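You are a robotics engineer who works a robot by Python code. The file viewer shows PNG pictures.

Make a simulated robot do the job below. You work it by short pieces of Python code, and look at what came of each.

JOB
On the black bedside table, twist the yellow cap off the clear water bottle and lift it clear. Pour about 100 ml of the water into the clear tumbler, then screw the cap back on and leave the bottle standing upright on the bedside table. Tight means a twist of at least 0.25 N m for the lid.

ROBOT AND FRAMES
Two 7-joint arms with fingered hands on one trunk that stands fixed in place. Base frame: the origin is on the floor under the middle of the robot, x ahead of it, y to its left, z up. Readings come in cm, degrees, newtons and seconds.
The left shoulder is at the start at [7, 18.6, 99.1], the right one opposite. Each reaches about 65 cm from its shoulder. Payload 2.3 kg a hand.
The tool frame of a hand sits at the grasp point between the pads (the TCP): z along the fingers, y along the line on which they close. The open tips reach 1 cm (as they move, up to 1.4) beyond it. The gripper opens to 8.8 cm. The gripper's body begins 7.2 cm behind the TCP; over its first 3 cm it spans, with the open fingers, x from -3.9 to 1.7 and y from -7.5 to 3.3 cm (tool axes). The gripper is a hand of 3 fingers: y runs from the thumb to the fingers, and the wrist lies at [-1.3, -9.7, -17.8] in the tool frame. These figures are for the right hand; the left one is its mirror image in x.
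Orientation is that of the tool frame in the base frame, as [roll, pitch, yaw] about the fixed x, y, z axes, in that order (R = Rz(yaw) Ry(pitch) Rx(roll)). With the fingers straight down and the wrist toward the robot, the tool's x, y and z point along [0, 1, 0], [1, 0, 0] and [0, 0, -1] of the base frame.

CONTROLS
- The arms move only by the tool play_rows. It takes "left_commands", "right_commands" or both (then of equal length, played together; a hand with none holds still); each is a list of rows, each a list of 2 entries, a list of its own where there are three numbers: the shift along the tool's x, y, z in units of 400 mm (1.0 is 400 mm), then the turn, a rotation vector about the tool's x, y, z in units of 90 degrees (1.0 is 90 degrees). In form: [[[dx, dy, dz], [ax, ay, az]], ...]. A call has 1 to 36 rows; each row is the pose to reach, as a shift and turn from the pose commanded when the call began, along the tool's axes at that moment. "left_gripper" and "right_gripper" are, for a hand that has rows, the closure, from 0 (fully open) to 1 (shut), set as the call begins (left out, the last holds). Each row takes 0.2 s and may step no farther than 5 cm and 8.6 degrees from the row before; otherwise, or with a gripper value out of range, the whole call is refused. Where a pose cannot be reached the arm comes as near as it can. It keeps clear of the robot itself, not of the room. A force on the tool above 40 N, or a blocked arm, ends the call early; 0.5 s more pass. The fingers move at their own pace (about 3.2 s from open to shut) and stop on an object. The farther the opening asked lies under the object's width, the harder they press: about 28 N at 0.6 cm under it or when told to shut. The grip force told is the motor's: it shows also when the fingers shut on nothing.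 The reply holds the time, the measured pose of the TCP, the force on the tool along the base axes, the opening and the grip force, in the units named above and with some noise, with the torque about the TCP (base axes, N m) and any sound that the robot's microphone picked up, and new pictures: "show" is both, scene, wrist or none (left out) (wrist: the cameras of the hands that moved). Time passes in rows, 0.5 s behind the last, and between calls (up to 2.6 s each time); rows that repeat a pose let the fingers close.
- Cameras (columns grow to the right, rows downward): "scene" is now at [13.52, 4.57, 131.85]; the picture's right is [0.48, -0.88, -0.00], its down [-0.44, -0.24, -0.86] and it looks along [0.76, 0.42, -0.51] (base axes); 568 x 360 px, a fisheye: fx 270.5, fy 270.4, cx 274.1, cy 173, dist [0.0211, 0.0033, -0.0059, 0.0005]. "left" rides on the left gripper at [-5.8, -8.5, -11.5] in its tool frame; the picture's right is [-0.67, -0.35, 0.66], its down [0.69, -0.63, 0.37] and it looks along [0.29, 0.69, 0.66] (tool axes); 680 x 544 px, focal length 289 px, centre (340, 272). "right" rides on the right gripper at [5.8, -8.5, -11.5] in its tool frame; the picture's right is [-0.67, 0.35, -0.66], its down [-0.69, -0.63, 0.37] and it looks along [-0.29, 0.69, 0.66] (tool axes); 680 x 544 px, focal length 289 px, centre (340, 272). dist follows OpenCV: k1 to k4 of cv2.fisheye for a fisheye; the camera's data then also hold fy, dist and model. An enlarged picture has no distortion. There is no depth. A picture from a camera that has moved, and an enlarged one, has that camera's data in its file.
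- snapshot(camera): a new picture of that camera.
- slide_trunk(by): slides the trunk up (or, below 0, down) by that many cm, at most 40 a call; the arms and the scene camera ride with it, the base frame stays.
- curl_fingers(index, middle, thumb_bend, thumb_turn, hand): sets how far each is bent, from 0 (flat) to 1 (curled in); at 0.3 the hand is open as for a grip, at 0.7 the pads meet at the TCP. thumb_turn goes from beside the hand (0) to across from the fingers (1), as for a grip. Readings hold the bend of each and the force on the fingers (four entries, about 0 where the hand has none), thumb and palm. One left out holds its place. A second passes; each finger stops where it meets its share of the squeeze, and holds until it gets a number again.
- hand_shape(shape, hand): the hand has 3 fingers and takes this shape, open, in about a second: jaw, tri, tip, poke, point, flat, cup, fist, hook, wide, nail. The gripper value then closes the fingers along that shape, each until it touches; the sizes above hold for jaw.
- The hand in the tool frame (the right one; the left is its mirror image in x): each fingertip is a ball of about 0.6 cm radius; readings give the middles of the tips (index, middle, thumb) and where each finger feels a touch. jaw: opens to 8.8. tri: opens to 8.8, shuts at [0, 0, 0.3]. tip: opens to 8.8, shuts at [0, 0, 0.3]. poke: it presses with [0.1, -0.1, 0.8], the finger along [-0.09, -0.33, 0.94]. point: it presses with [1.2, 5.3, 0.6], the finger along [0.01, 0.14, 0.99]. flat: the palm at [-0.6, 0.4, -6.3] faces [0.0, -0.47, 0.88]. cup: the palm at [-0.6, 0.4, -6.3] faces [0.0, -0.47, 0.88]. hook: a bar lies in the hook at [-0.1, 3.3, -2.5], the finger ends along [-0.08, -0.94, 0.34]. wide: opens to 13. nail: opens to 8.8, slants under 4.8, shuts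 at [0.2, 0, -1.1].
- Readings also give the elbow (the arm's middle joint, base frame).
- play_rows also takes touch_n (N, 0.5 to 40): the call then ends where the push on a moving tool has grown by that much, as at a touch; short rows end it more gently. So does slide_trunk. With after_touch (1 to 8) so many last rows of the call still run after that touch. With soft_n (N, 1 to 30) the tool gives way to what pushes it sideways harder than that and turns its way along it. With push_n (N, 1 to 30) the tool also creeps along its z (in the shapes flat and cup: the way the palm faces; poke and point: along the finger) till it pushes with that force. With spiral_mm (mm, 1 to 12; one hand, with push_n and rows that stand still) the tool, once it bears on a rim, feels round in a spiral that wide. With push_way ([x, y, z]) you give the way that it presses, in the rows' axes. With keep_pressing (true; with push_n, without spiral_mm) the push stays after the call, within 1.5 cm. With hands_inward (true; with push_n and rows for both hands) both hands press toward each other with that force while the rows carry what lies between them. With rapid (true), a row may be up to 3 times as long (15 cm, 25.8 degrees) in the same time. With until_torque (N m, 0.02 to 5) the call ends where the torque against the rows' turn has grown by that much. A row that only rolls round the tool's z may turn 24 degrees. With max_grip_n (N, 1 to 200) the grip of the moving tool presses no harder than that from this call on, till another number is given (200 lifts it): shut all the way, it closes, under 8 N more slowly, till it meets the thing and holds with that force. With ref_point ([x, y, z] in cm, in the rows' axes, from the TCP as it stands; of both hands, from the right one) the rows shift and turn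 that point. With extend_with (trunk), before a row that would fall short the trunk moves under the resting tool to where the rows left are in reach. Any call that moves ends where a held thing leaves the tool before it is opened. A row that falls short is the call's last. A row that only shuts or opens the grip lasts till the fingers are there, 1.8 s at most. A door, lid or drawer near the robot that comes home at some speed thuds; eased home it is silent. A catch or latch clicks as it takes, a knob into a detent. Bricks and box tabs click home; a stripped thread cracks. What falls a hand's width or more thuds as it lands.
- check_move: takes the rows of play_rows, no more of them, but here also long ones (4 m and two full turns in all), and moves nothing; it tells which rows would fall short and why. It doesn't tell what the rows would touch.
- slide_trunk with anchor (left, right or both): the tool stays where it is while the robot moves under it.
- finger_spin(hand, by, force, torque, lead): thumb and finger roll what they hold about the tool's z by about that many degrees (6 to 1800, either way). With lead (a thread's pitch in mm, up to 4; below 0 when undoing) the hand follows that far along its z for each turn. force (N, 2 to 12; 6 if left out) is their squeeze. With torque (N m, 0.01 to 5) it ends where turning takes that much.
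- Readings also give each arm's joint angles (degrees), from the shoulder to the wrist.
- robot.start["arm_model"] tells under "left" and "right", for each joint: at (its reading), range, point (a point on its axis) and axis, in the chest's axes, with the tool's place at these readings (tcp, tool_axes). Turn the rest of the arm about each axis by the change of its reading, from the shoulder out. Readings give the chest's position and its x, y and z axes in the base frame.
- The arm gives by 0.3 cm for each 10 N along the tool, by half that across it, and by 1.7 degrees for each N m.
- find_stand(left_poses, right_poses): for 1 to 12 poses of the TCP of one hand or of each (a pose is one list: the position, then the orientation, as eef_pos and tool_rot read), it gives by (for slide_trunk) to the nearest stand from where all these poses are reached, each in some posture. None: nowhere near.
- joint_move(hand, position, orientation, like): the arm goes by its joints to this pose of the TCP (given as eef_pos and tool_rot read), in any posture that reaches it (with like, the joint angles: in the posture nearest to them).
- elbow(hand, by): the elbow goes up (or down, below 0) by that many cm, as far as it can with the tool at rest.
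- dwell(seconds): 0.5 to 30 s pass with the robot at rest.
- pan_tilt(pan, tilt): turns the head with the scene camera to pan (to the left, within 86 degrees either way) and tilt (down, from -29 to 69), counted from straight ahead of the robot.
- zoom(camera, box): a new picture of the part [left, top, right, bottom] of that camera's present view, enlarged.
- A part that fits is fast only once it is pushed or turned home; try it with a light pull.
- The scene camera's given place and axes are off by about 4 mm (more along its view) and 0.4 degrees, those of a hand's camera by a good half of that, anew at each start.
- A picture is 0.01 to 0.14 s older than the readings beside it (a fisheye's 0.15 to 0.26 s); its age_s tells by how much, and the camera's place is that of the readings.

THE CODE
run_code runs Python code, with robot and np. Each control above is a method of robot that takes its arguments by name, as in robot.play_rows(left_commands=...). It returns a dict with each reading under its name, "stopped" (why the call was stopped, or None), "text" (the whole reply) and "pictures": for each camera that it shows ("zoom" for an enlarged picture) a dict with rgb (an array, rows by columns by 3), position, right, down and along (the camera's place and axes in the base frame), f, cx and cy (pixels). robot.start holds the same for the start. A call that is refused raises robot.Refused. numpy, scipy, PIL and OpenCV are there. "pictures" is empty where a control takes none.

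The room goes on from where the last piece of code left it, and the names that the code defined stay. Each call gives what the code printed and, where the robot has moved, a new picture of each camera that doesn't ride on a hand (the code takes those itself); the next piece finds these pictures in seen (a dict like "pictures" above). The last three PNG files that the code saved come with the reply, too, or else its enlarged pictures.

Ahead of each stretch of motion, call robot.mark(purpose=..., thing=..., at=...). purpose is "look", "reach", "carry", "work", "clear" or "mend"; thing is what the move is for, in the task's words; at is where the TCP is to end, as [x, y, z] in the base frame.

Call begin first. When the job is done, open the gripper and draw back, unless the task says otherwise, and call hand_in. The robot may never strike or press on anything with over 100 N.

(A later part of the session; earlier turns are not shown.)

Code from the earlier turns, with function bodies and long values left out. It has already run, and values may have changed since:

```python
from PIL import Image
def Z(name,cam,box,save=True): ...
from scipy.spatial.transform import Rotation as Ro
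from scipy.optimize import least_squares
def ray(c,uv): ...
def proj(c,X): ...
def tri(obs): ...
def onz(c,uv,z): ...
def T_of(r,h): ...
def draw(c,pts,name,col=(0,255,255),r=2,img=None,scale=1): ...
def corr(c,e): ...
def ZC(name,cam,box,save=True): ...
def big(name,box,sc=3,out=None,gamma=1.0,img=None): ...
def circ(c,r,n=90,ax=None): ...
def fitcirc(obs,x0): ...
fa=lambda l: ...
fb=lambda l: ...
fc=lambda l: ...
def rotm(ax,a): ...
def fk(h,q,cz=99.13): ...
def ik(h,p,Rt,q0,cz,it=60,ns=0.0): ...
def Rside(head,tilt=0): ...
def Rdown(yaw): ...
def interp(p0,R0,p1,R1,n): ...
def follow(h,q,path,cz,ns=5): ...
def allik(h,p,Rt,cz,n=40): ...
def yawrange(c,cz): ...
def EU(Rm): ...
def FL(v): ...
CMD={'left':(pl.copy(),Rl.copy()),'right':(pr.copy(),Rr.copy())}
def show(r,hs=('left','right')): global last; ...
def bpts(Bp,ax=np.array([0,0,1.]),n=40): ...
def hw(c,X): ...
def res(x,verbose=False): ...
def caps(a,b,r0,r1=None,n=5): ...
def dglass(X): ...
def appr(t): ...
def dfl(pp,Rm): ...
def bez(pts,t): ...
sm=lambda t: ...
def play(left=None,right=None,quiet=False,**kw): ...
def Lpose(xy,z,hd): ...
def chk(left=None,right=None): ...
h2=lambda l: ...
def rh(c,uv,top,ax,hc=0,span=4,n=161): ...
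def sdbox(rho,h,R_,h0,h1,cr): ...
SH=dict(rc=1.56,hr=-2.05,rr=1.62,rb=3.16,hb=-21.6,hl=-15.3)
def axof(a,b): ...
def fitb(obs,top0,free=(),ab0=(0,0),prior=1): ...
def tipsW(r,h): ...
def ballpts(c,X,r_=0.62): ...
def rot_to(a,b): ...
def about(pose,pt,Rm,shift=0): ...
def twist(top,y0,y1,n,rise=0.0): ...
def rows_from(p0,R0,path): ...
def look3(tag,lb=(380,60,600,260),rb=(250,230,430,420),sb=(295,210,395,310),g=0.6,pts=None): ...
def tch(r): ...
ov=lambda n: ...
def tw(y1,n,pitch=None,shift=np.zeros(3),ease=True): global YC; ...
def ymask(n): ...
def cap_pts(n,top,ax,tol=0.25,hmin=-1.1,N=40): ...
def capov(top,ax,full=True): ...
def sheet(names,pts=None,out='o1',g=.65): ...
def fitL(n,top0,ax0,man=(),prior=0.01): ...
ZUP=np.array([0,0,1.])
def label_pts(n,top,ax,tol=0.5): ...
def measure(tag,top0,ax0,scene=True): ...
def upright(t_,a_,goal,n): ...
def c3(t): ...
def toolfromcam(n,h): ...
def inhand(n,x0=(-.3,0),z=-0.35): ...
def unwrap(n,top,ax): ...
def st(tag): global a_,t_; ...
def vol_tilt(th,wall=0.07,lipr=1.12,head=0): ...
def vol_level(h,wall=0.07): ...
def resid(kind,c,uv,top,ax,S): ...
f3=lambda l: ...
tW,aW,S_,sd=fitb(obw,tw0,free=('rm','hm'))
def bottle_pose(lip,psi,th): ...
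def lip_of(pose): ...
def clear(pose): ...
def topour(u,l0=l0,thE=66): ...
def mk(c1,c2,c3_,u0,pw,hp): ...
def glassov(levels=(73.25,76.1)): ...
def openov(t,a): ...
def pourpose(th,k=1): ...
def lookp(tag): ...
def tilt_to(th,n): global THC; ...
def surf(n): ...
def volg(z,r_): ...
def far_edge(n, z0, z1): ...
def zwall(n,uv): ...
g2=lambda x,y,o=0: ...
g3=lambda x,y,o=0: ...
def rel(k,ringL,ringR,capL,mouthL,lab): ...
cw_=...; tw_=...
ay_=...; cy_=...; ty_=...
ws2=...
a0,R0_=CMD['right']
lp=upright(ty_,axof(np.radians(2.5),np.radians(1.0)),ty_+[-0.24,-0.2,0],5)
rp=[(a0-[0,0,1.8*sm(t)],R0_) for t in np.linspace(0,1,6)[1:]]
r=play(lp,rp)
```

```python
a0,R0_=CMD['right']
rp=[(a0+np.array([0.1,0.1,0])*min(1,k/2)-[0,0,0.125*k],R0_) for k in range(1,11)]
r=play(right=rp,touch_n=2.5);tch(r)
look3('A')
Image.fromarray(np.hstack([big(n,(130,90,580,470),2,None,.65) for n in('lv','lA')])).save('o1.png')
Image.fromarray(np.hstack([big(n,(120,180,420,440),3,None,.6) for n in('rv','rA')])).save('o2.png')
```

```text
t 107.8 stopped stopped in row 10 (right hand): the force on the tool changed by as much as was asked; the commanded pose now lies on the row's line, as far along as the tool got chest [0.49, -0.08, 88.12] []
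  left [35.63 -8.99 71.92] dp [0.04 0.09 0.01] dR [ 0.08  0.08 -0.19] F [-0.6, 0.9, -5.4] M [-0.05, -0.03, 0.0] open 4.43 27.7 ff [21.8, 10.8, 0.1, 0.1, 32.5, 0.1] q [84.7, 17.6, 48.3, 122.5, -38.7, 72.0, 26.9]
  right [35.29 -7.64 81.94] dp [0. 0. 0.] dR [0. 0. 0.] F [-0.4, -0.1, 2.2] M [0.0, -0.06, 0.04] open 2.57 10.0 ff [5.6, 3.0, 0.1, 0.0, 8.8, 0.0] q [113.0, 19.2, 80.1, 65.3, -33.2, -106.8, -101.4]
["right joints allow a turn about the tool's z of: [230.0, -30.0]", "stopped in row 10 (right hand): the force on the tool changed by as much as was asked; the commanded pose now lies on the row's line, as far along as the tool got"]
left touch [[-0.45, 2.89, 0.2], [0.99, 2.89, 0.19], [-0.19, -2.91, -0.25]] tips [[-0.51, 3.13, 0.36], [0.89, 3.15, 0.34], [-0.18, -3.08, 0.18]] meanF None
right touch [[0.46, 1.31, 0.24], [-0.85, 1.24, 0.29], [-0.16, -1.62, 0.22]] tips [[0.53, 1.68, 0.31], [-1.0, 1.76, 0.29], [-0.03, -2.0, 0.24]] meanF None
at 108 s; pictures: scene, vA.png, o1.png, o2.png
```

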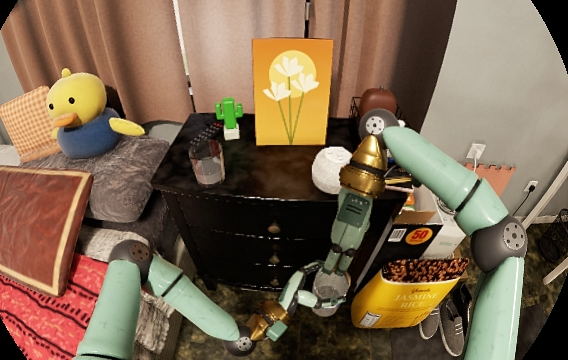

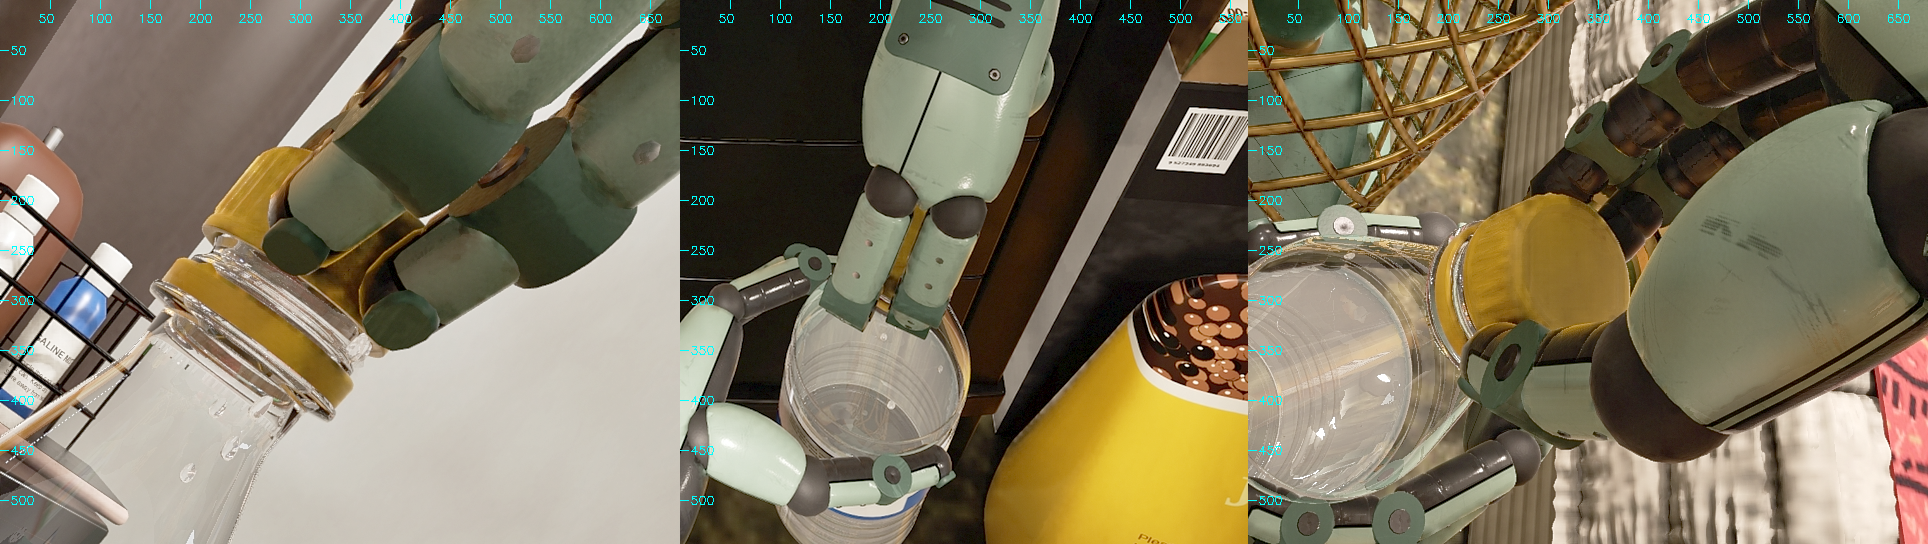

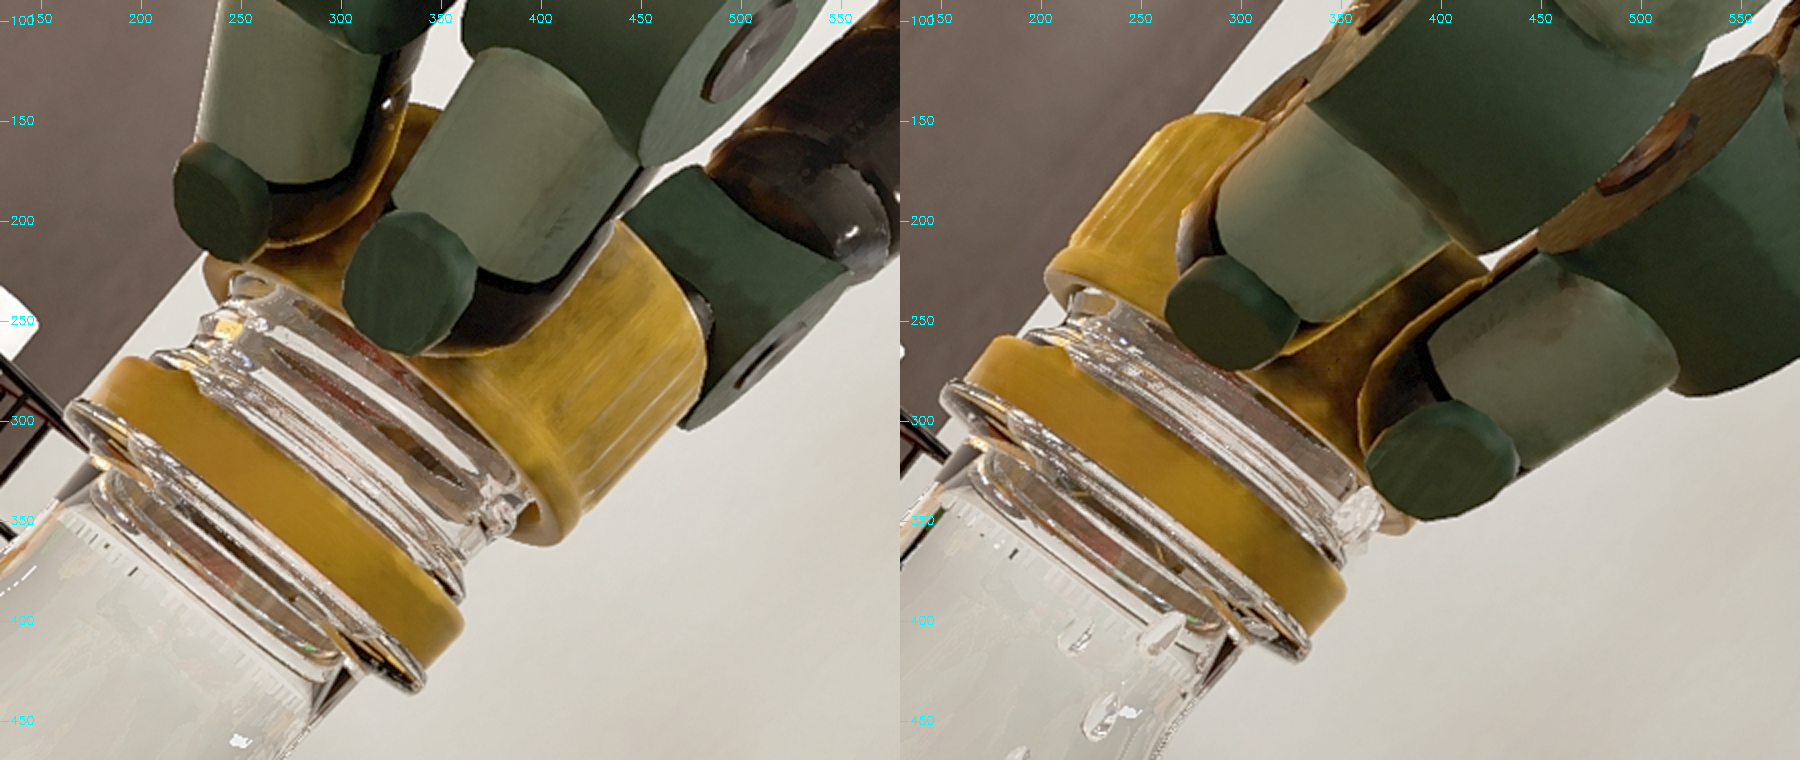

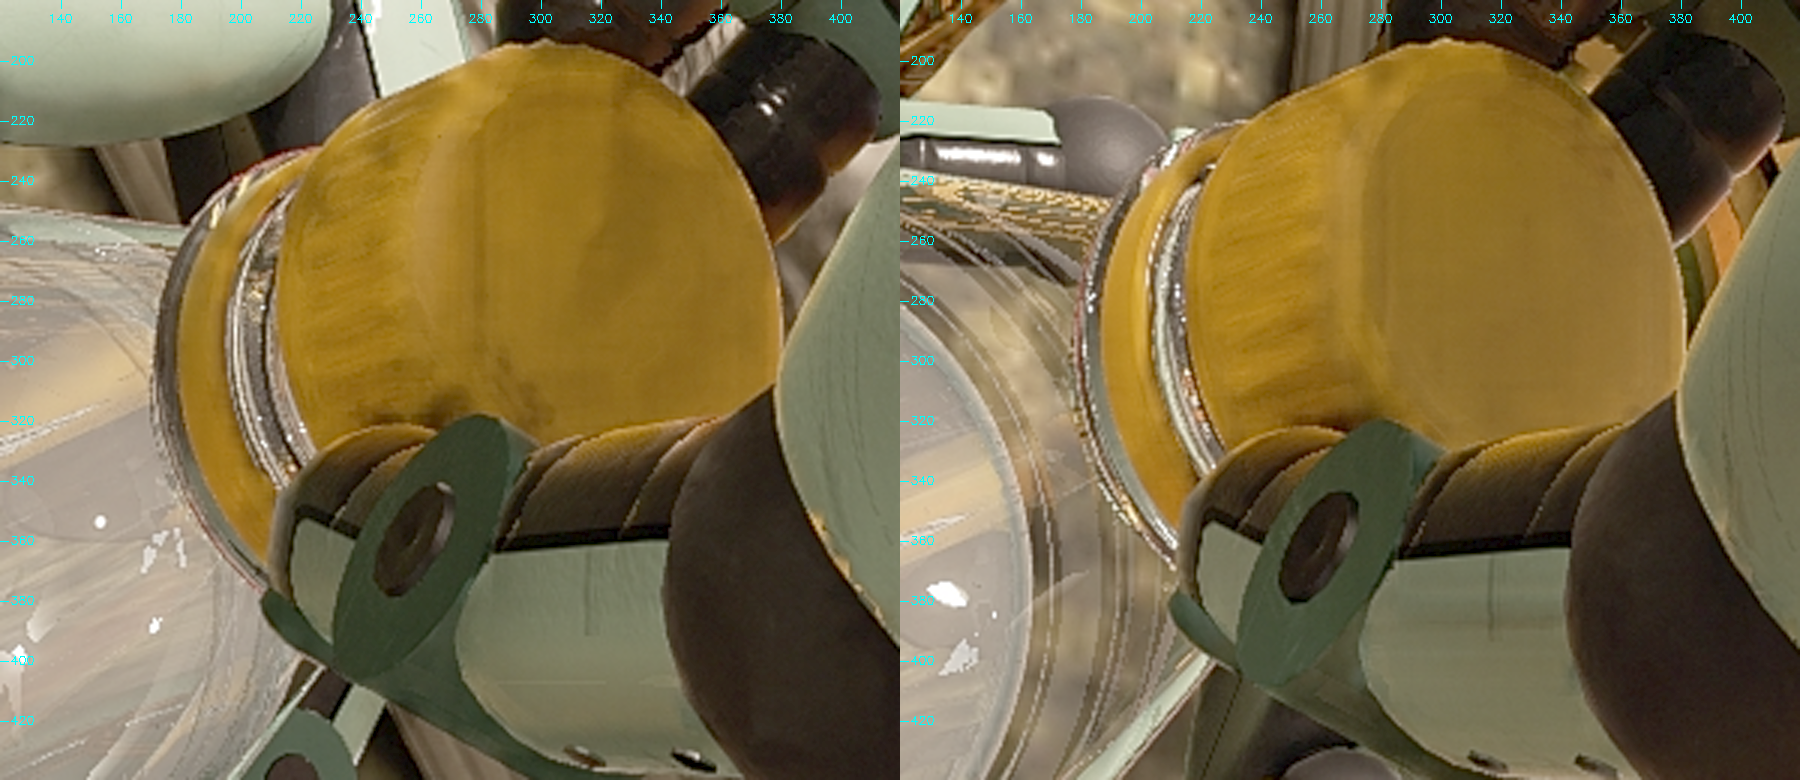

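```python
CMD['right']=(np.array([rp[-1][0][0],rp[-1][0][1],81.82]),Rdown(155));ct_=np.array([-0.14,-0.13,-0.3])
robot.mark(purpose='work',thing='yellow cap',at=FL(CMD['right'][0]))
r=play(right=tw(-10,17,pitch=0.55),until_torque=0.1)
YC=-10 if not r['stopped'] else (r['right_tool_rot'][2]-90+180)%360-180
tch(r);look3('B');print(inhand('rB',ct_[:2]))
Image.fromarray(np.hstack([big(n,(130,130,500,470),1,None,.6) for n in('ll','lt','lu','lB')])).save('o1.png')
```

```text
t 111.5 stopped None chest [0.44, 0.02, 88.09] []
  left [35.68 -8.92 71.8 ] dp [ 0.09  0.16 -0.11] dR [ 0.02  0.3  -0.18] F [0.4, 0.6, -6.6] M [-0.06, 0.09, -0.01] open 4.43 28.0 ff [22.6, 10.8, 0.0, 0.0, 32.2, 0.0] q [84.8, 17.7, 48.2, 122.3, -38.7, 71.6, 27.2]
  right [35.68 -7.34 81.55] dp [-0.07 -0.07 -0.02] dR [-0.04 -0.2  -0.5 ] F [-0.2, 0.2, 3.6] M [0.01, -0.02, 0.07] open 2.58 9.9 ff [5.7, 3.3, 0.0, 0.0, 8.9, 0.0] q [157.6, 18.9, 53.2, 124.8, -77.1, -60.2, 100.4]
["right joints allow a turn about the tool's z of: [130.0, -190.0]"]
left touch [[-0.37, 2.95, 0.17], [0.97, 2.92, 0.2], [-0.24, -2.91, -0.29]] tips [[-0.4, 3.01, 0.23], [0.99, 3.2, 0.34], [-0.18, -3.08, 0.18]] meanF None
right touch [[0.42, 1.39, 0.3], [-0.84, 1.36, 0.31], [0.03, -1.59, 0.09]] tips [[0.53, 1.68, 0.31], [-1.0, 1.76, 0.29], [-0.03, -2.0, 0.24]] meanF None
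(array([-0.18, -0.05]), 48, np.float64(0.93))
at 112 s; pictures: scene, vB.png, o1.png
```

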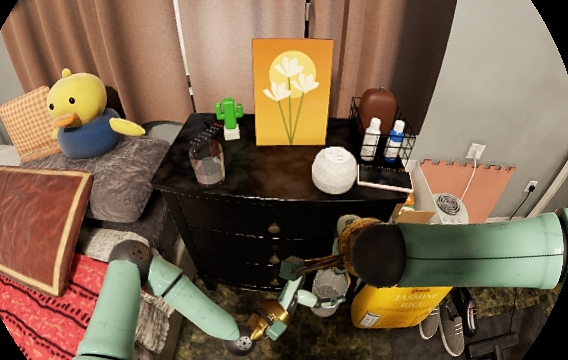

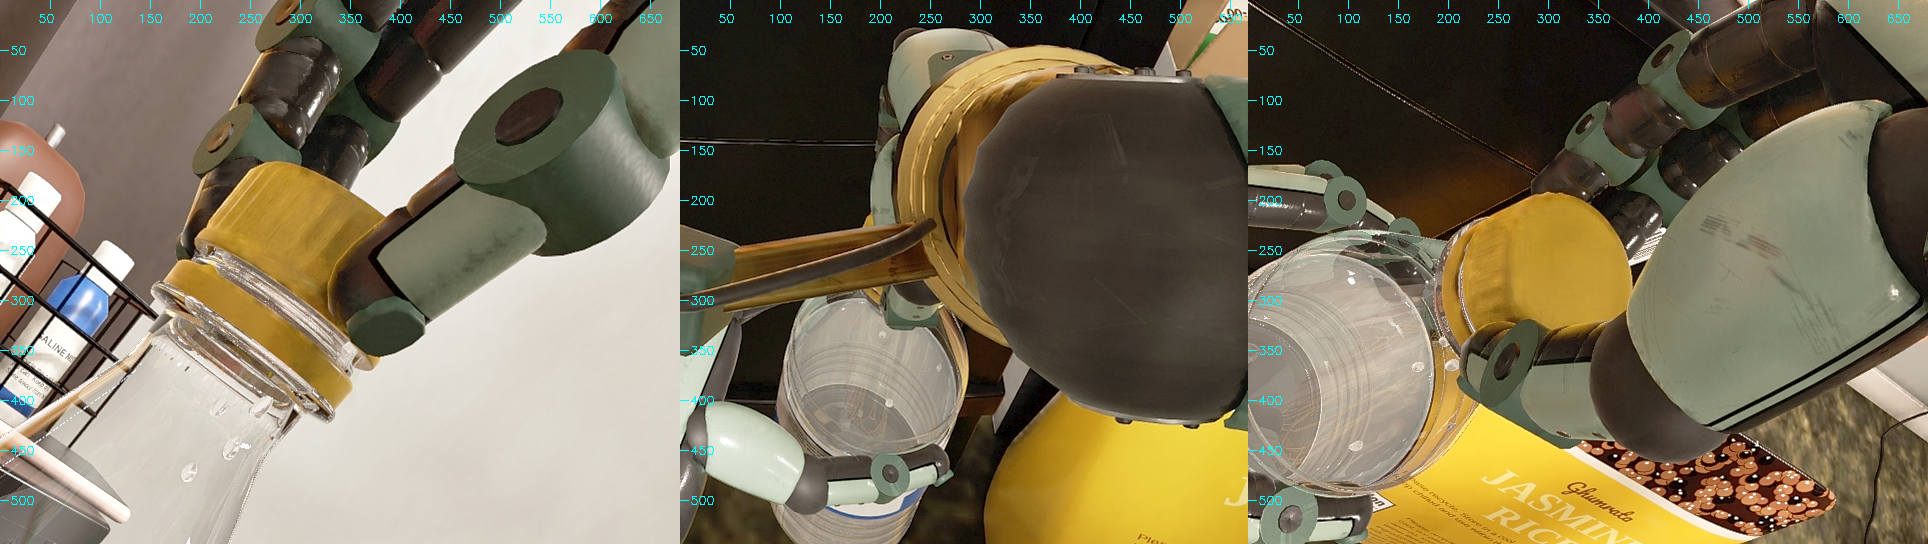

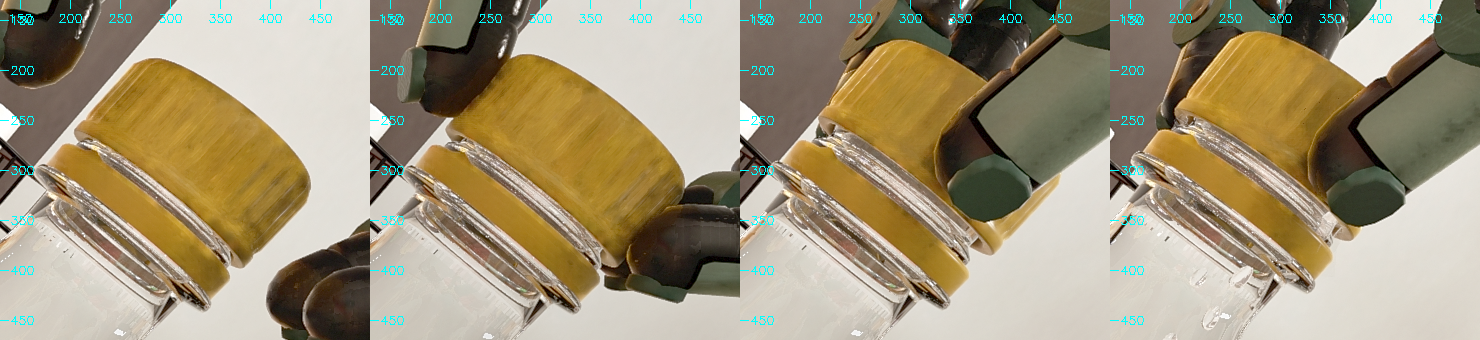

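```python
def yawR(r): return (r['right_tool_rot'][2]-90+180)%360-180
rp=tw(-120,14,pitch=0.35);print(chk(right=rp).split('\n')[0])
r=play(right=rp,until_torque=0.08)
YC=-120 if not r['stopped'] else yawR(r);print(YC)
tch(r);look3('C');print(inhand('rC',ct_[:2]))
Image.fromarray(np.hstack([big(n,(130,130,500,470),1,None,.6) for n in('ll','lt','lB','lC')])).save('o1.png')
```

```text
every row is in reach
t 114.6 stopped stopped in row 14 (right hand): the torque grew by the amount asked; the commanded pose is now the measured one chest [0.41, 0.16, 88.03] []
  left [35.57 -8.85 71.9 ] dp [-0.02  0.23 -0.01] dR [-0.04  0.01 -0.39] F [-0.4, 0.4, -4.4] M [-0.03, -0.07, -0.13] open 4.41 28.1 ff [21.7, 12.2, 0.0, 0.0, 33.2, 0.1] q [84.8, 17.8, 48.1, 122.4, -39.1, 71.6, 27.2]
  right [35.58 -7.62 81.57] dp [0. 0. 0.] dR [0. 0. 0.] F [-0.1, 0.8, 1.8] M [0.0, 0.01, 0.15] open 2.57 10.1 ff [7.3, 3.3, 0.0, 0.0, 9.2, 0.0] q [143.6, -14.6, 36.7, 72.9, -28.9, -103.1, 153.0]
["right joints allow a turn about the tool's z of: [30.0, -290.0]", 'stopped in row 14 (right hand): the torque grew by the amount asked; the commanded pose is now the measured one']
-110.0
left touch [[-0.4, 2.92, 0.19], [0.96, 2.84, 0.18], [0.0, -2.93, -0.12]] tips [[-0.4, 3.01, 0.23], [0.99, 3.2, 0.34], [-0.18, -3.08, 0.18]] meanF None
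right touch [[0.36, 1.26, 0.34], [-0.7, 1.42, 0.32], [-0.06, -1.63, 0.16]] tips [[0.51, 1.63, 0.29], [-0.9, 1.68, 0.32], [-0.12, -2.05, 0.23]] meanF None
(array([-0.21, -0.11]), 45, np.float64(1.07))
at 115 s; pictures: scene, vC.png, o1.png
```

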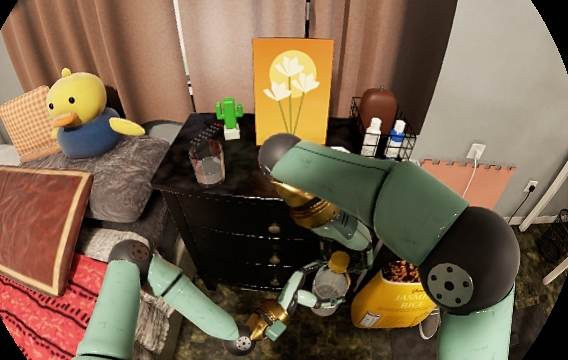

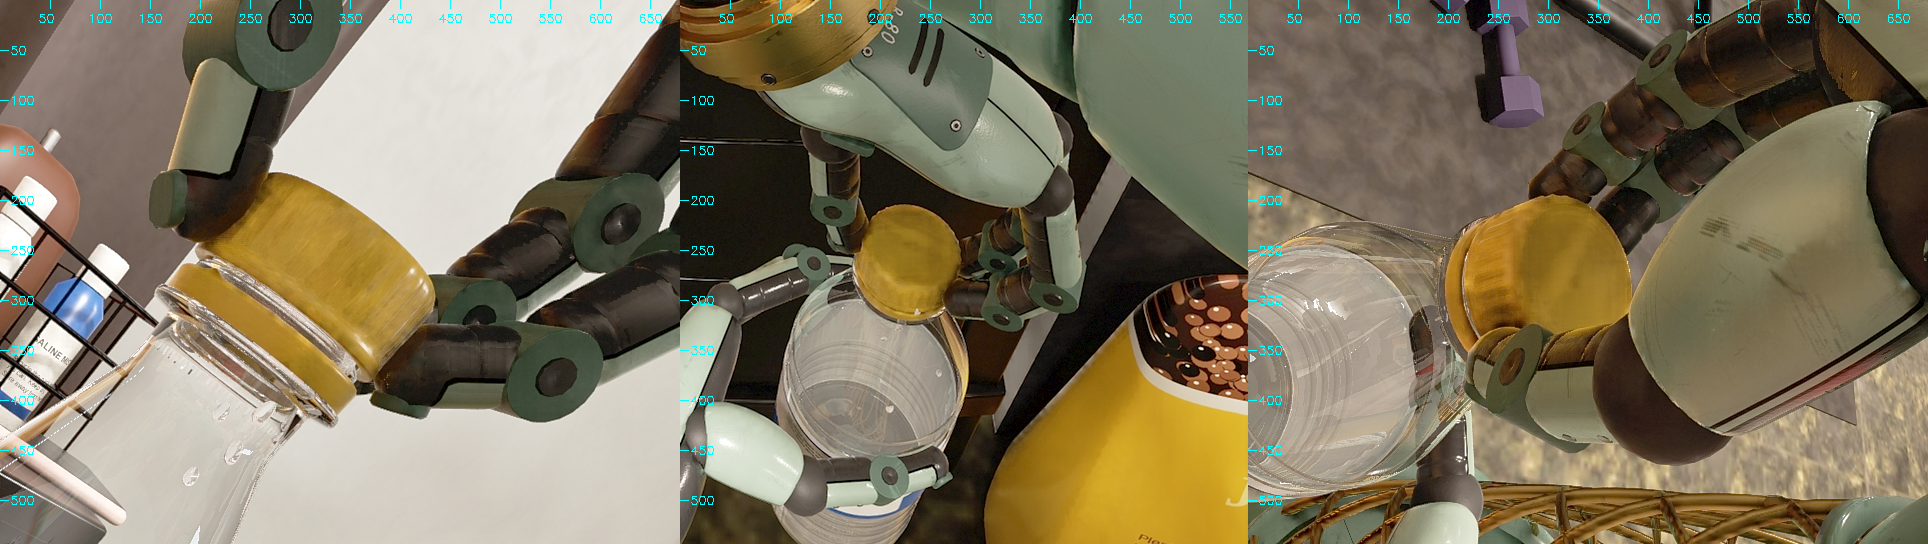

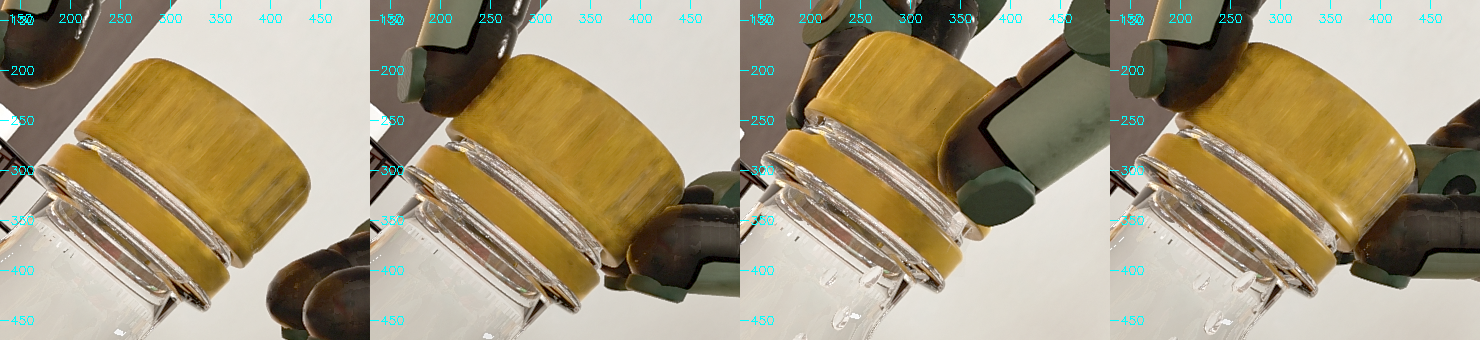

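```python
CMD['right']=(CMD['right'][0],Rdown(YC));ct_=np.array([-0.2,-0.1,-0.3])
rp=[CMD['right']]*3+tw(-118,6,pitch=0.2,shift=[0,0,0.03],ease=False)
r=play(right=rp,right_gripper=1.0,max_grip_n=200);YC=-118
tch(r);look3('D');print(inhand('rD',ct_[:2]),c3(r['right_fingertips']))
```

```text
t 117.4 stopped None chest [0.4, 0.01, 88.12] []
  left [35.58 -8.88 71.83] dp [-0.01  0.2  -0.08] dR [-0.01  0.13 -0.69] F [-0.1, -0.2, -5.4] M [-0.04, 0.01, -0.3] open 4.41 28.0 ff [22.2, 12.3, 0.0, 0.1, 33.1, 0.1] q [84.9, 17.9, 48.0, 122.3, -39.3, 71.2, 27.5]
  right [35.6  -7.67 81.5 ] dp [ 0.04 -0.03 -0.1 ] dR [-0.08  0.27  0.5 ] F [-0.1, -0.1, 1.9] M [-0.01, 0.02, 0.29] open 1.99 28.2 ff [19.9, 9.9, 0.0, 0.0, 25.6, 0.0] q [141.4, -15.3, 34.1, 68.5, -25.3, -106.0, 157.0]
["right joints allow a turn about the tool's z of: [20.0, -300.0]"]
left touch [[-0.49, 2.93, 0.16], [0.93, 2.82, 0.19], [-0.2, -2.88, -0.2]] tips [[-0.4, 3.01, 0.23], [0.99, 3.2, 0.34], [-0.18, -3.08, 0.18]] meanF None
right touch [[0.22, 1.4, 0.29], [-0.76, 1.35, 0.28], [0.04, -1.58, 0.17]] tips [[0.5, 1.6, 0.3], [-1.03, 1.64, 0.24], [-0.06, -1.95, 0.15]] meanF None
(array([-0.27, -0.1 ]), 35, np.float64(1.0)) (array([-0.31, -0.09]), np.float64(1.88))
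at 117 s; pictures: scene, vD.png
```

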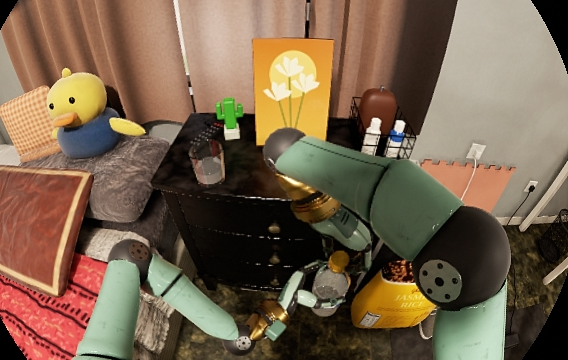

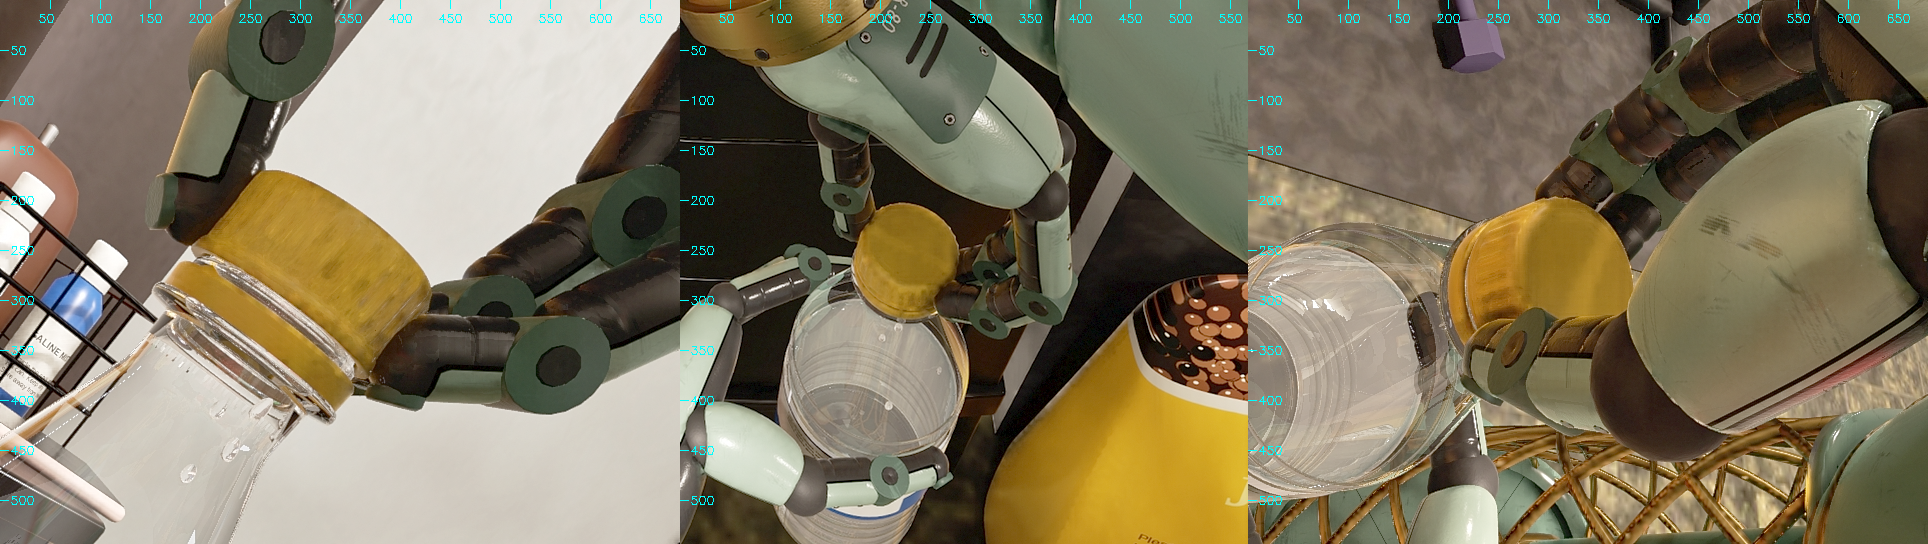

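```python
ct_=np.array([-0.27,-0.1,-0.3])
r=play(right=tw(-125,6,pitch=0.2,ease=False));YC=-125
tch(r);look3('E');print(inhand('rE',ct_[:2]),c3(r['right_fingertips']))
Image.fromarray(np.hstack([big(n,(130,130,500,470),2,None,.6) for n in('ll','lE')])).save('o1.png')
```

```text
t 119.0 stopped None chest [0.4, -0.0, 88.12] []
  left [35.56 -8.87 71.85] dp [-0.03  0.21 -0.06] dR [-0.01  0.12 -0.39] F [-1.4, -0.4, -4.3] M [-0.03, -0.17, -0.39] open 4.4 27.6 ff [21.4, 12.2, 0.0, 0.0, 33.5, 0.1] q [84.7, 17.8, 48.1, 122.4, -39.2, 71.7, 27.2]
  right [35.38 -7.68 81.47] dp [-0.15 -0.02 -0.12] dR [-0.27  0.31  0.4 ] F [2.6, 0.7, 0.6] M [-0.07, -0.05, 0.39] open 1.97 28.1 ff [20.1, 10.7, 0.0, 0.0, 27.8, 0.0] q [139.7, -15.7, 31.9, 65.1, -21.7, -108.5, 161.4]
["right joints allow a turn about the tool's z of: [20.0, -310.0]"]
left touch [[-0.47, 2.87, 0.24], [1.02, 2.9, 0.17], [-0.11, -2.96, -0.15]] tips [[-0.4, 3.01, 0.23], [0.99, 3.2, 0.34], [-0.04, -3.07, 0.2]] meanF None
right touch [[0.27, 1.41, 0.26], [-0.83, 1.43, 0.29], [-0.06, -1.54, 0.25]] tips [[0.51, 1.57, 0.32], [-0.91, 1.67, 0.29], [-0.22, -1.94, 0.21]] meanF None
(array([-0.3, -0.1]), 28, np.float64(1.24)) (array([-0.32, -0.09]), np.float64(1.85))
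at 119 s; pictures: scene, vE.png, o1.png
```

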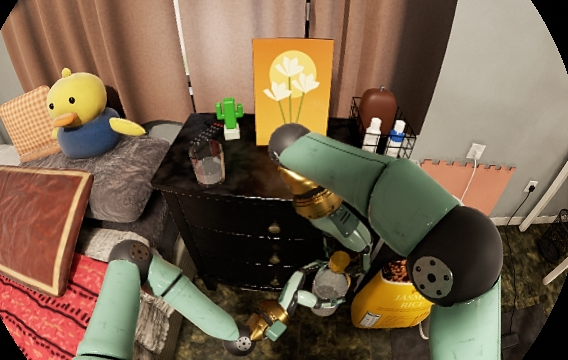

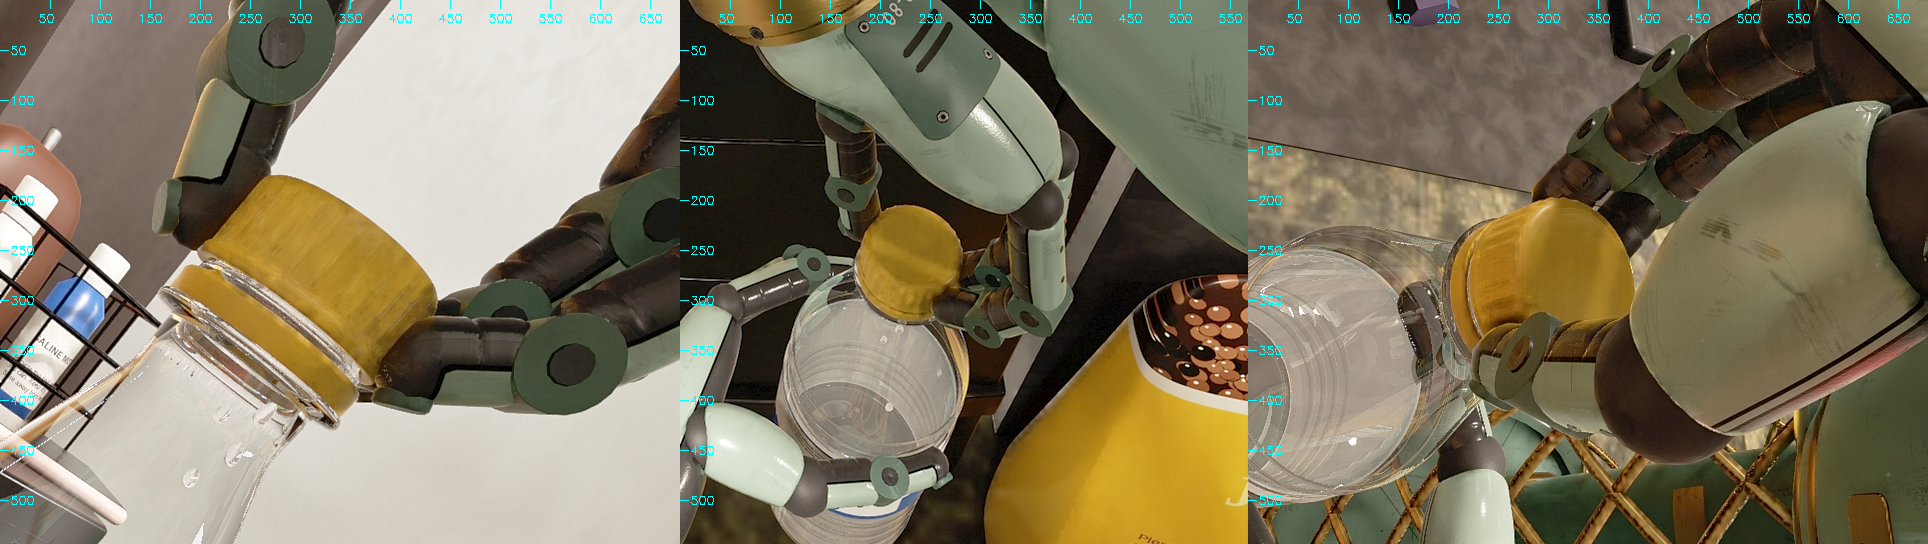

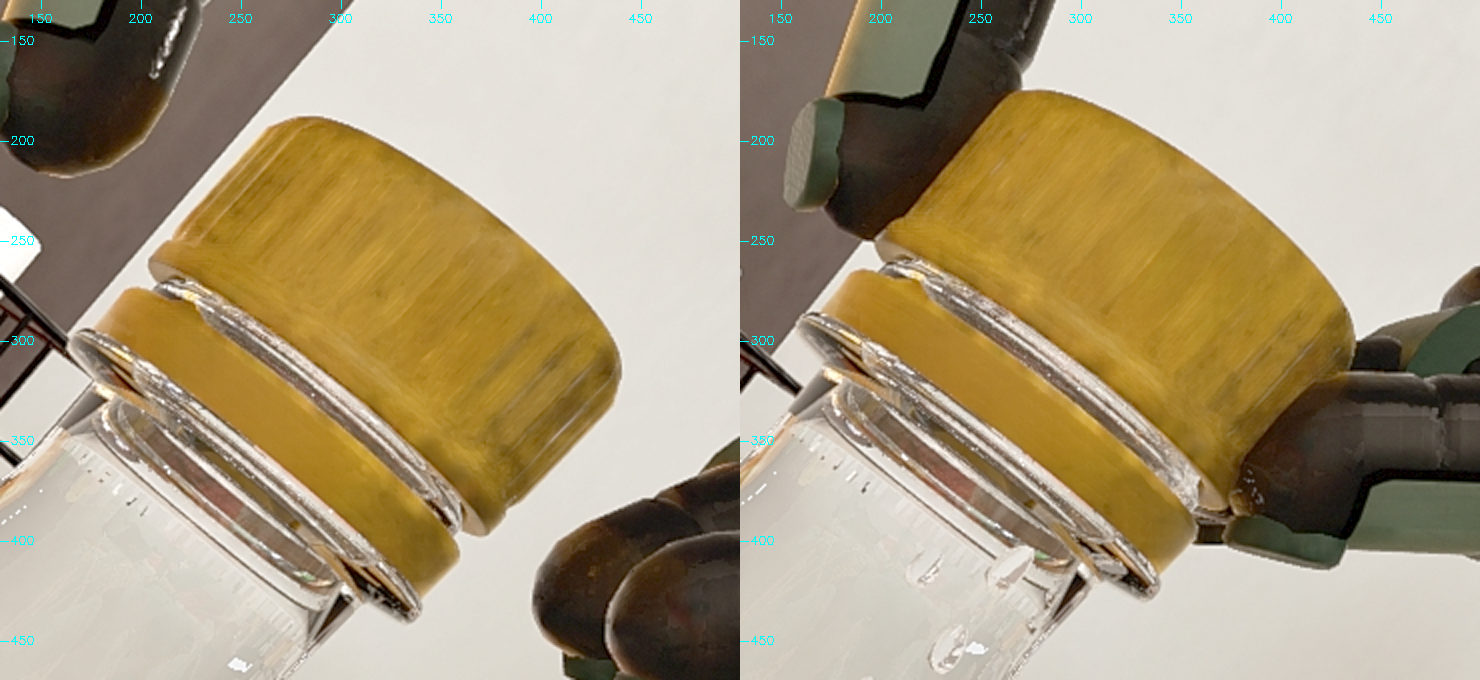

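```python
topL=np.array([-10.0,0.05,-2.65]);axL=np.array([-1,np.radians(0.8),np.radians(-7.5)]);axL/=np.linalg.norm(axL);Cb=rot_to(axL,np.array([-1.,0,0]))
BP=np.array([66.2,9.0,72.2]);HP_=-19
def stand(base,hd): Rt=Rside(hd)@rot_to(axL,np.array([-1.,0,0]));return np.array(base)+[0,0,21.6]-Rt@topL,Rt
pP,RP=stand(BP+[0,0,1.8],HP_);pA,RA=CMD['left'];rvv=Ro.from_matrix(RP@RA.T).as_rotvec()
a0,R0_=CMD['right'];pR=np.array([36,-19,93.])
robot.mark(purpose='clear',thing='yellow cap',at=FL(pR))
rp=[(a0,R0_)]*3+[(bez([a0,a0+[0,0,6],a0+[0,-3,9],pR],sm(t)),Rdown(-125+65*sm(t))) for t in np.linspace(0,1,13)[1:]]
print(chk(right=rp).split('\n')[0])
r=play(right=rp,right_gripper=0.0)
t_,a_=measure('F',[35.4,-7.5,82.1],ZUP)
pc,Rc=toolfromcam('lmF','left');topL=Rc.T@(t_-pc);axL=Rc.T@a_;print(topL,np.degrees(axL))
pP,RP=stand(BP+[0,0,1.8],HP_);rvv=Ro.from_matrix(RP@RA.T).as_rotvec()
lp=[(bez([pA,[38,-4,84],[50,4,89],[62,7.5,88],pP],sm(t)),Ro.from_rotvec(rvv*sm(t)).as_matrix()@RA) for t in np.linspace(0,1,23)[1:]]
print(np.array([clear(p_) for p_ in lp]).T);print(chk(lp+[stand(BP-[0,0,.7],HP_)]).split('\n')[0])
sheet(['lmF','lnF'],capov(t_,a_))
```

```text
every row is in reach
t 124.4 stopped None chest [0.33, 0.01, 88.16] []
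  left [35.66 -8.93 71.91] dp [ 0.07  0.15 -0.  ] dR [-0.11  0.16 -0.29] F [-0.3, 0.4, -3.9] M [-0.06, 0.0, 0.02] open 4.42 28.2 ff [22.0, 12.0, 0.0, 0.0, 33.6, 0.0] q [84.6, 17.7, 48.2, 122.2, -39.1, 71.8, 27.3]
  right [ 35.83 -19.06  93.02] dp [-0.17 -0.06  0.02] dR [0.26 0.15 0.  ] F [-1.5, 0.0, -0.6] M [0.0, -0.01, 0.02] open 8.7 0.0 ff [0.0, 0.0, 0.0, 0.0, 0.0, 0.0] q [168.0, 19.9, 42.8, 96.3, -58.9, -95.9, 101.1]
["right joints allow a turn about the tool's z of: [50.0, -170.0]"]
top [35.52 -7.65 82.06] lean [0.72 1.09] sd 0.45 [40, 45] in left tool [-9.95  0.38 -2.35] [ 2.89 -7.04]
[-9.88  0.48 -2.48] [-56.81   2.99  -6.84]
[[27.7 27.4 26.9 26.1 25.1 23.7 21.9 19.8 17.3 14.9 12.5 10.5  8.8  7.6  6.2  5.2  4.5  4.   3.7  3.5  3.4  3.4]
 [12.5 12.3 12.  11.7 11.5 11.3 10.8  8.9  6.8  4.8  3.3  3.2  3.5  3.6  3.5  3.3  3.   2.7  2.4  2.1  2.   1.9]]
every row is in reach
at 124 s; pictures: scene, o1.png
```

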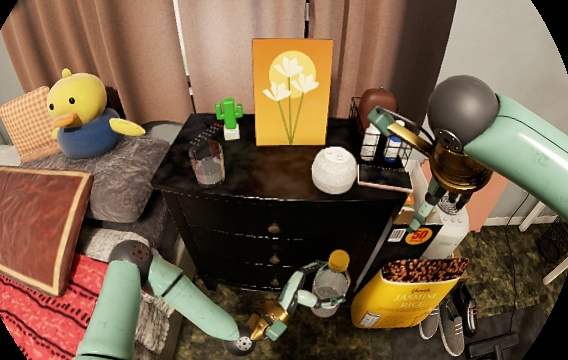

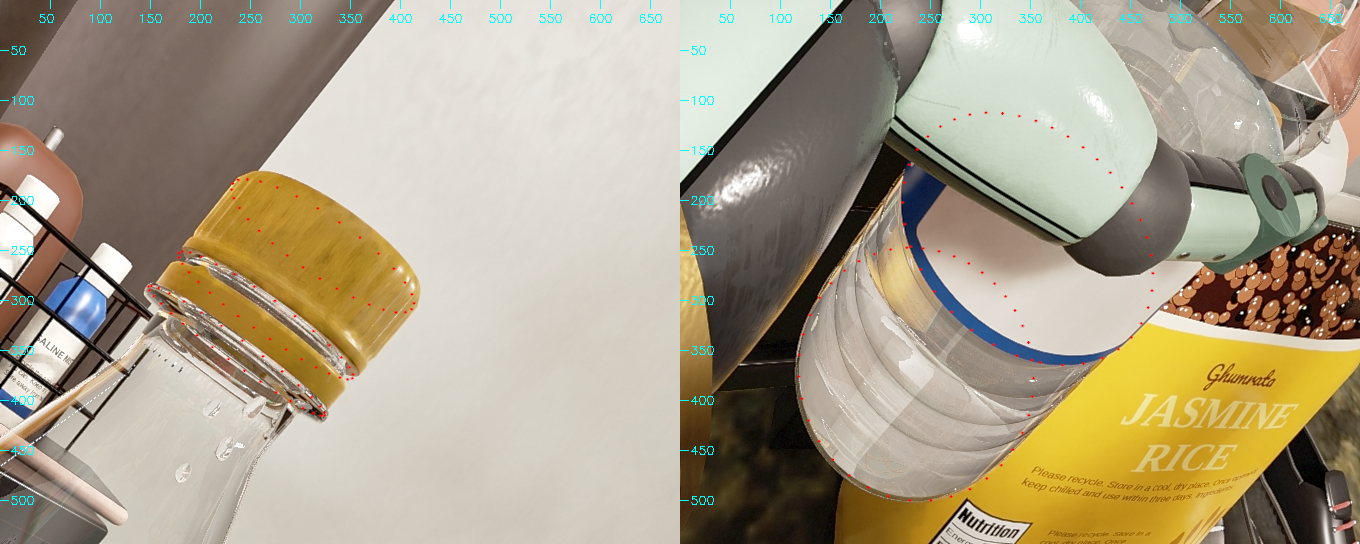

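```python
robot.mark(purpose='carry',thing='clear water bottle',at=FL(stand(BP,HP_)[0]))
r=play(left=lp);tch(r)
t_,a_=measure('G',BP+[0,0,23.4],ZUP)
ZC('sG','scene',[190,70,320,200],False);sheet(['lmG','lnG','sG'],capov(t_,a_))
```

```text
t 130.0 stopped None chest [0.59, -0.05, 88.08] []
  left [67.52  8.62 85.6 ] dp [ 0.1  -0.    0.11] dR [-0.18  0.18 -0.48] F [-0.3, 0.0, -4.0] M [-0.01, -0.01, 0.04] open 4.39 27.9 ff [22.0, 10.9, 0.0, 0.0, 32.5, 0.0] q [98.7, 1.5, 60.7, 47.2, 21.8, 57.9, 8.6]
  right [ 35.85 -19.05  93.03] dp [-0.15 -0.05  0.03] dR [0.26 0.15 0.  ] F [0.4, -0.3, -0.8] M [0.02, 0.0, -0.02] open 8.7 0.0 ff [0.1, 0.0, 0.0, 0.1, 0.1, 0.0] q [168.3, 20.0, 42.9, 96.6, -58.8, -96.0, 101.2]
["left joints allow a turn about the tool's z of: [90.0, -60.0]"]
left touch [[-0.53, 2.87, 0.1], [1.04, 2.95, 0.17], [-0.19, -2.92, -0.26]] tips [[-0.48, 3.13, 0.33], [0.99, 3.2, 0.34], [-0.25, -3.04, 0.2]] meanF None
right touch None tips [[0.51, 4.71, 0.33], [-1.02, 5.09, 0.38], [-0.05, -4.97, 0.1]] meanF None
top [66.41  8.72 95.78] lean [-0.4  -0.82] sd 0.4 [72, 51] in left tool [-9.97  0.21 -2.3 ] [ 1.85 -7.06]
at 130 s; pictures: scene, o1.png
```

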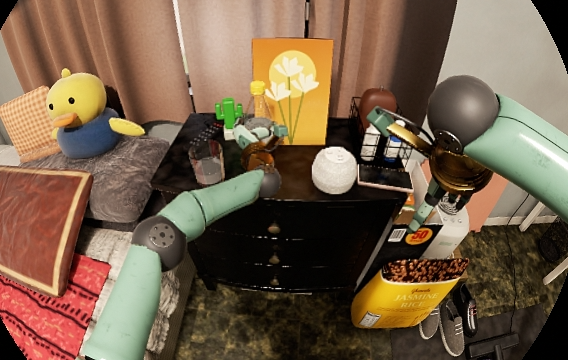

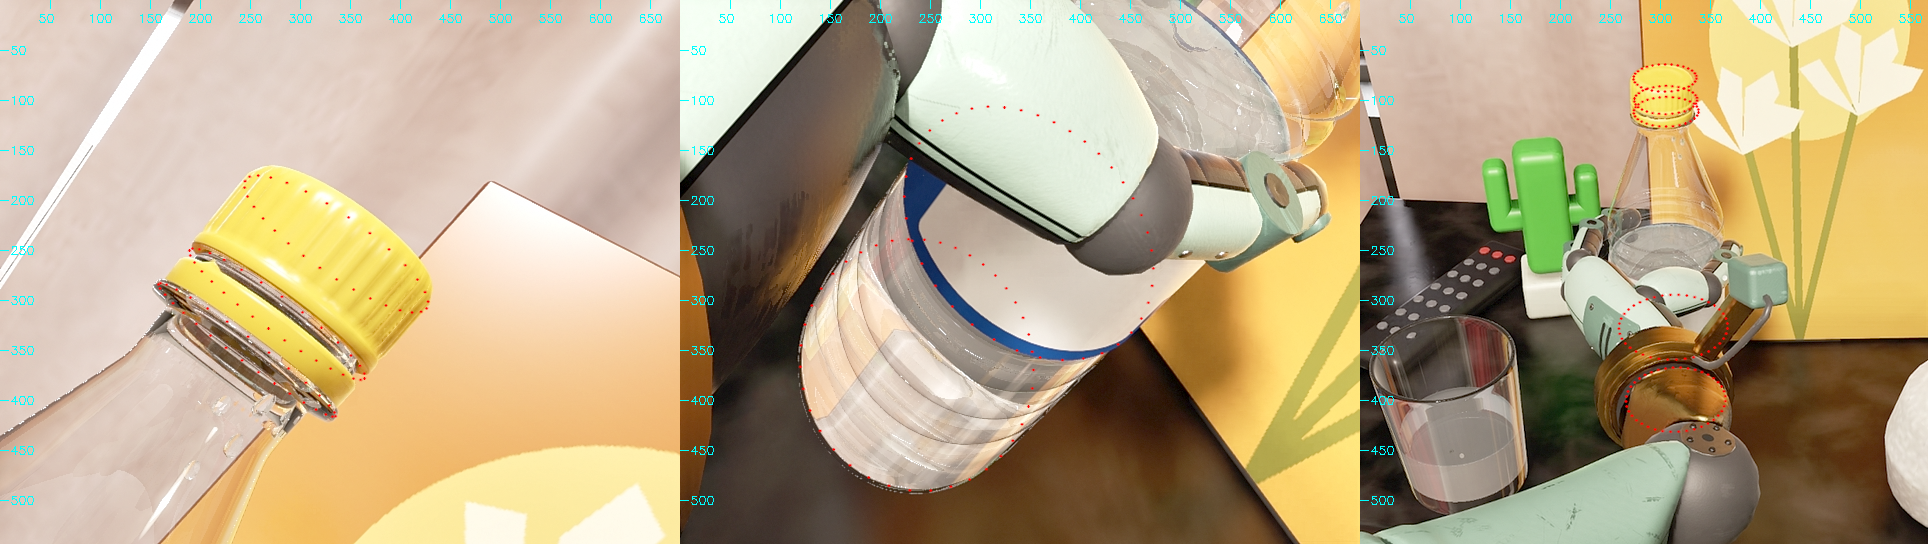

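```python
rv=Ro.from_matrix(rot_to(a_,ZUP)).as_rotvec();piv=t_-11*a_
lp=[about(CMD['left'],piv,Ro.from_rotvec(rv*min(1,(k+1)/3)).as_matrix(),np.array([0,0,-d])) for k,d in enumerate([.35,.8,1.25,1.55,1.75,1.9,2.05,2.2,2.35,2.5])]
r=play(left=lp,touch_n=3.5);tch(r)
t_,a_=measure('H',t_-[0,0,2],ZUP)
ZC('sH','scene',[190,70,320,200],False);ZC('lHf','left',[130,60,620,544],False);sheet(['lHf','lnH','sH'])
```

```text
t 132.4 stopped stopped in row 10 (left hand): the force on the tool changed by as much as was asked; the commanded pose now lies on the row's line, as far along as the tool got chest [0.55, -0.04, 88.08] []
  left [67.55  8.64 83.4 ] dp [0. 0. 0.] dR [0. 0. 0.] F [0.7, -0.6, -2.6] M [0.01, -0.06, -0.01] open 4.39 28.0 ff [22.0, 10.8, 0.0, 0.1, 31.7, 0.0] q [96.1, 0.9, 59.8, 46.0, 20.3, 57.5, 11.1]
  right [ 35.84 -19.04  93.02] dp [-0.16 -0.04  0.02] dR [0.26 0.15 0.  ] F [-0.4, 0.0, -0.3] M [-0.04, 0.0, -0.01] open 8.7 0.2 ff [0.0, 0.0, 0.0, 0.0, 0.1, 0.0] q [168.2, 20.0, 42.9, 96.5, -58.8, -96.0, 101.2]
["left joints allow a turn about the tool's z of: [80.0, -70.0]", "stopped in row 10 (left hand): the force on the tool changed by as much as was asked; the commanded pose now lies on the row's line, as far along as the tool got"]
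left touch [[-0.51, 2.87, 0.27], [0.96, 2.88, 0.2], [-0.31, -2.96, -0.34]] tips [[-0.48, 3.13, 0.33], [0.9, 3.16, 0.17], [-0.26, -3.06, 0.19]] meanF None
right touch None tips [[0.51, 4.71, 0.33], [-1.02, 5.09, 0.38], [-0.05, -4.97, 0.1]] meanF None
top [66.5   8.78 93.75] lean [ 0.29 -0.24] sd 0.9 [63, 51] in left tool [-10.14   0.17  -2.32] [ 2.04 -6.81]
at 132 s; pictures: scene, o1.png
```

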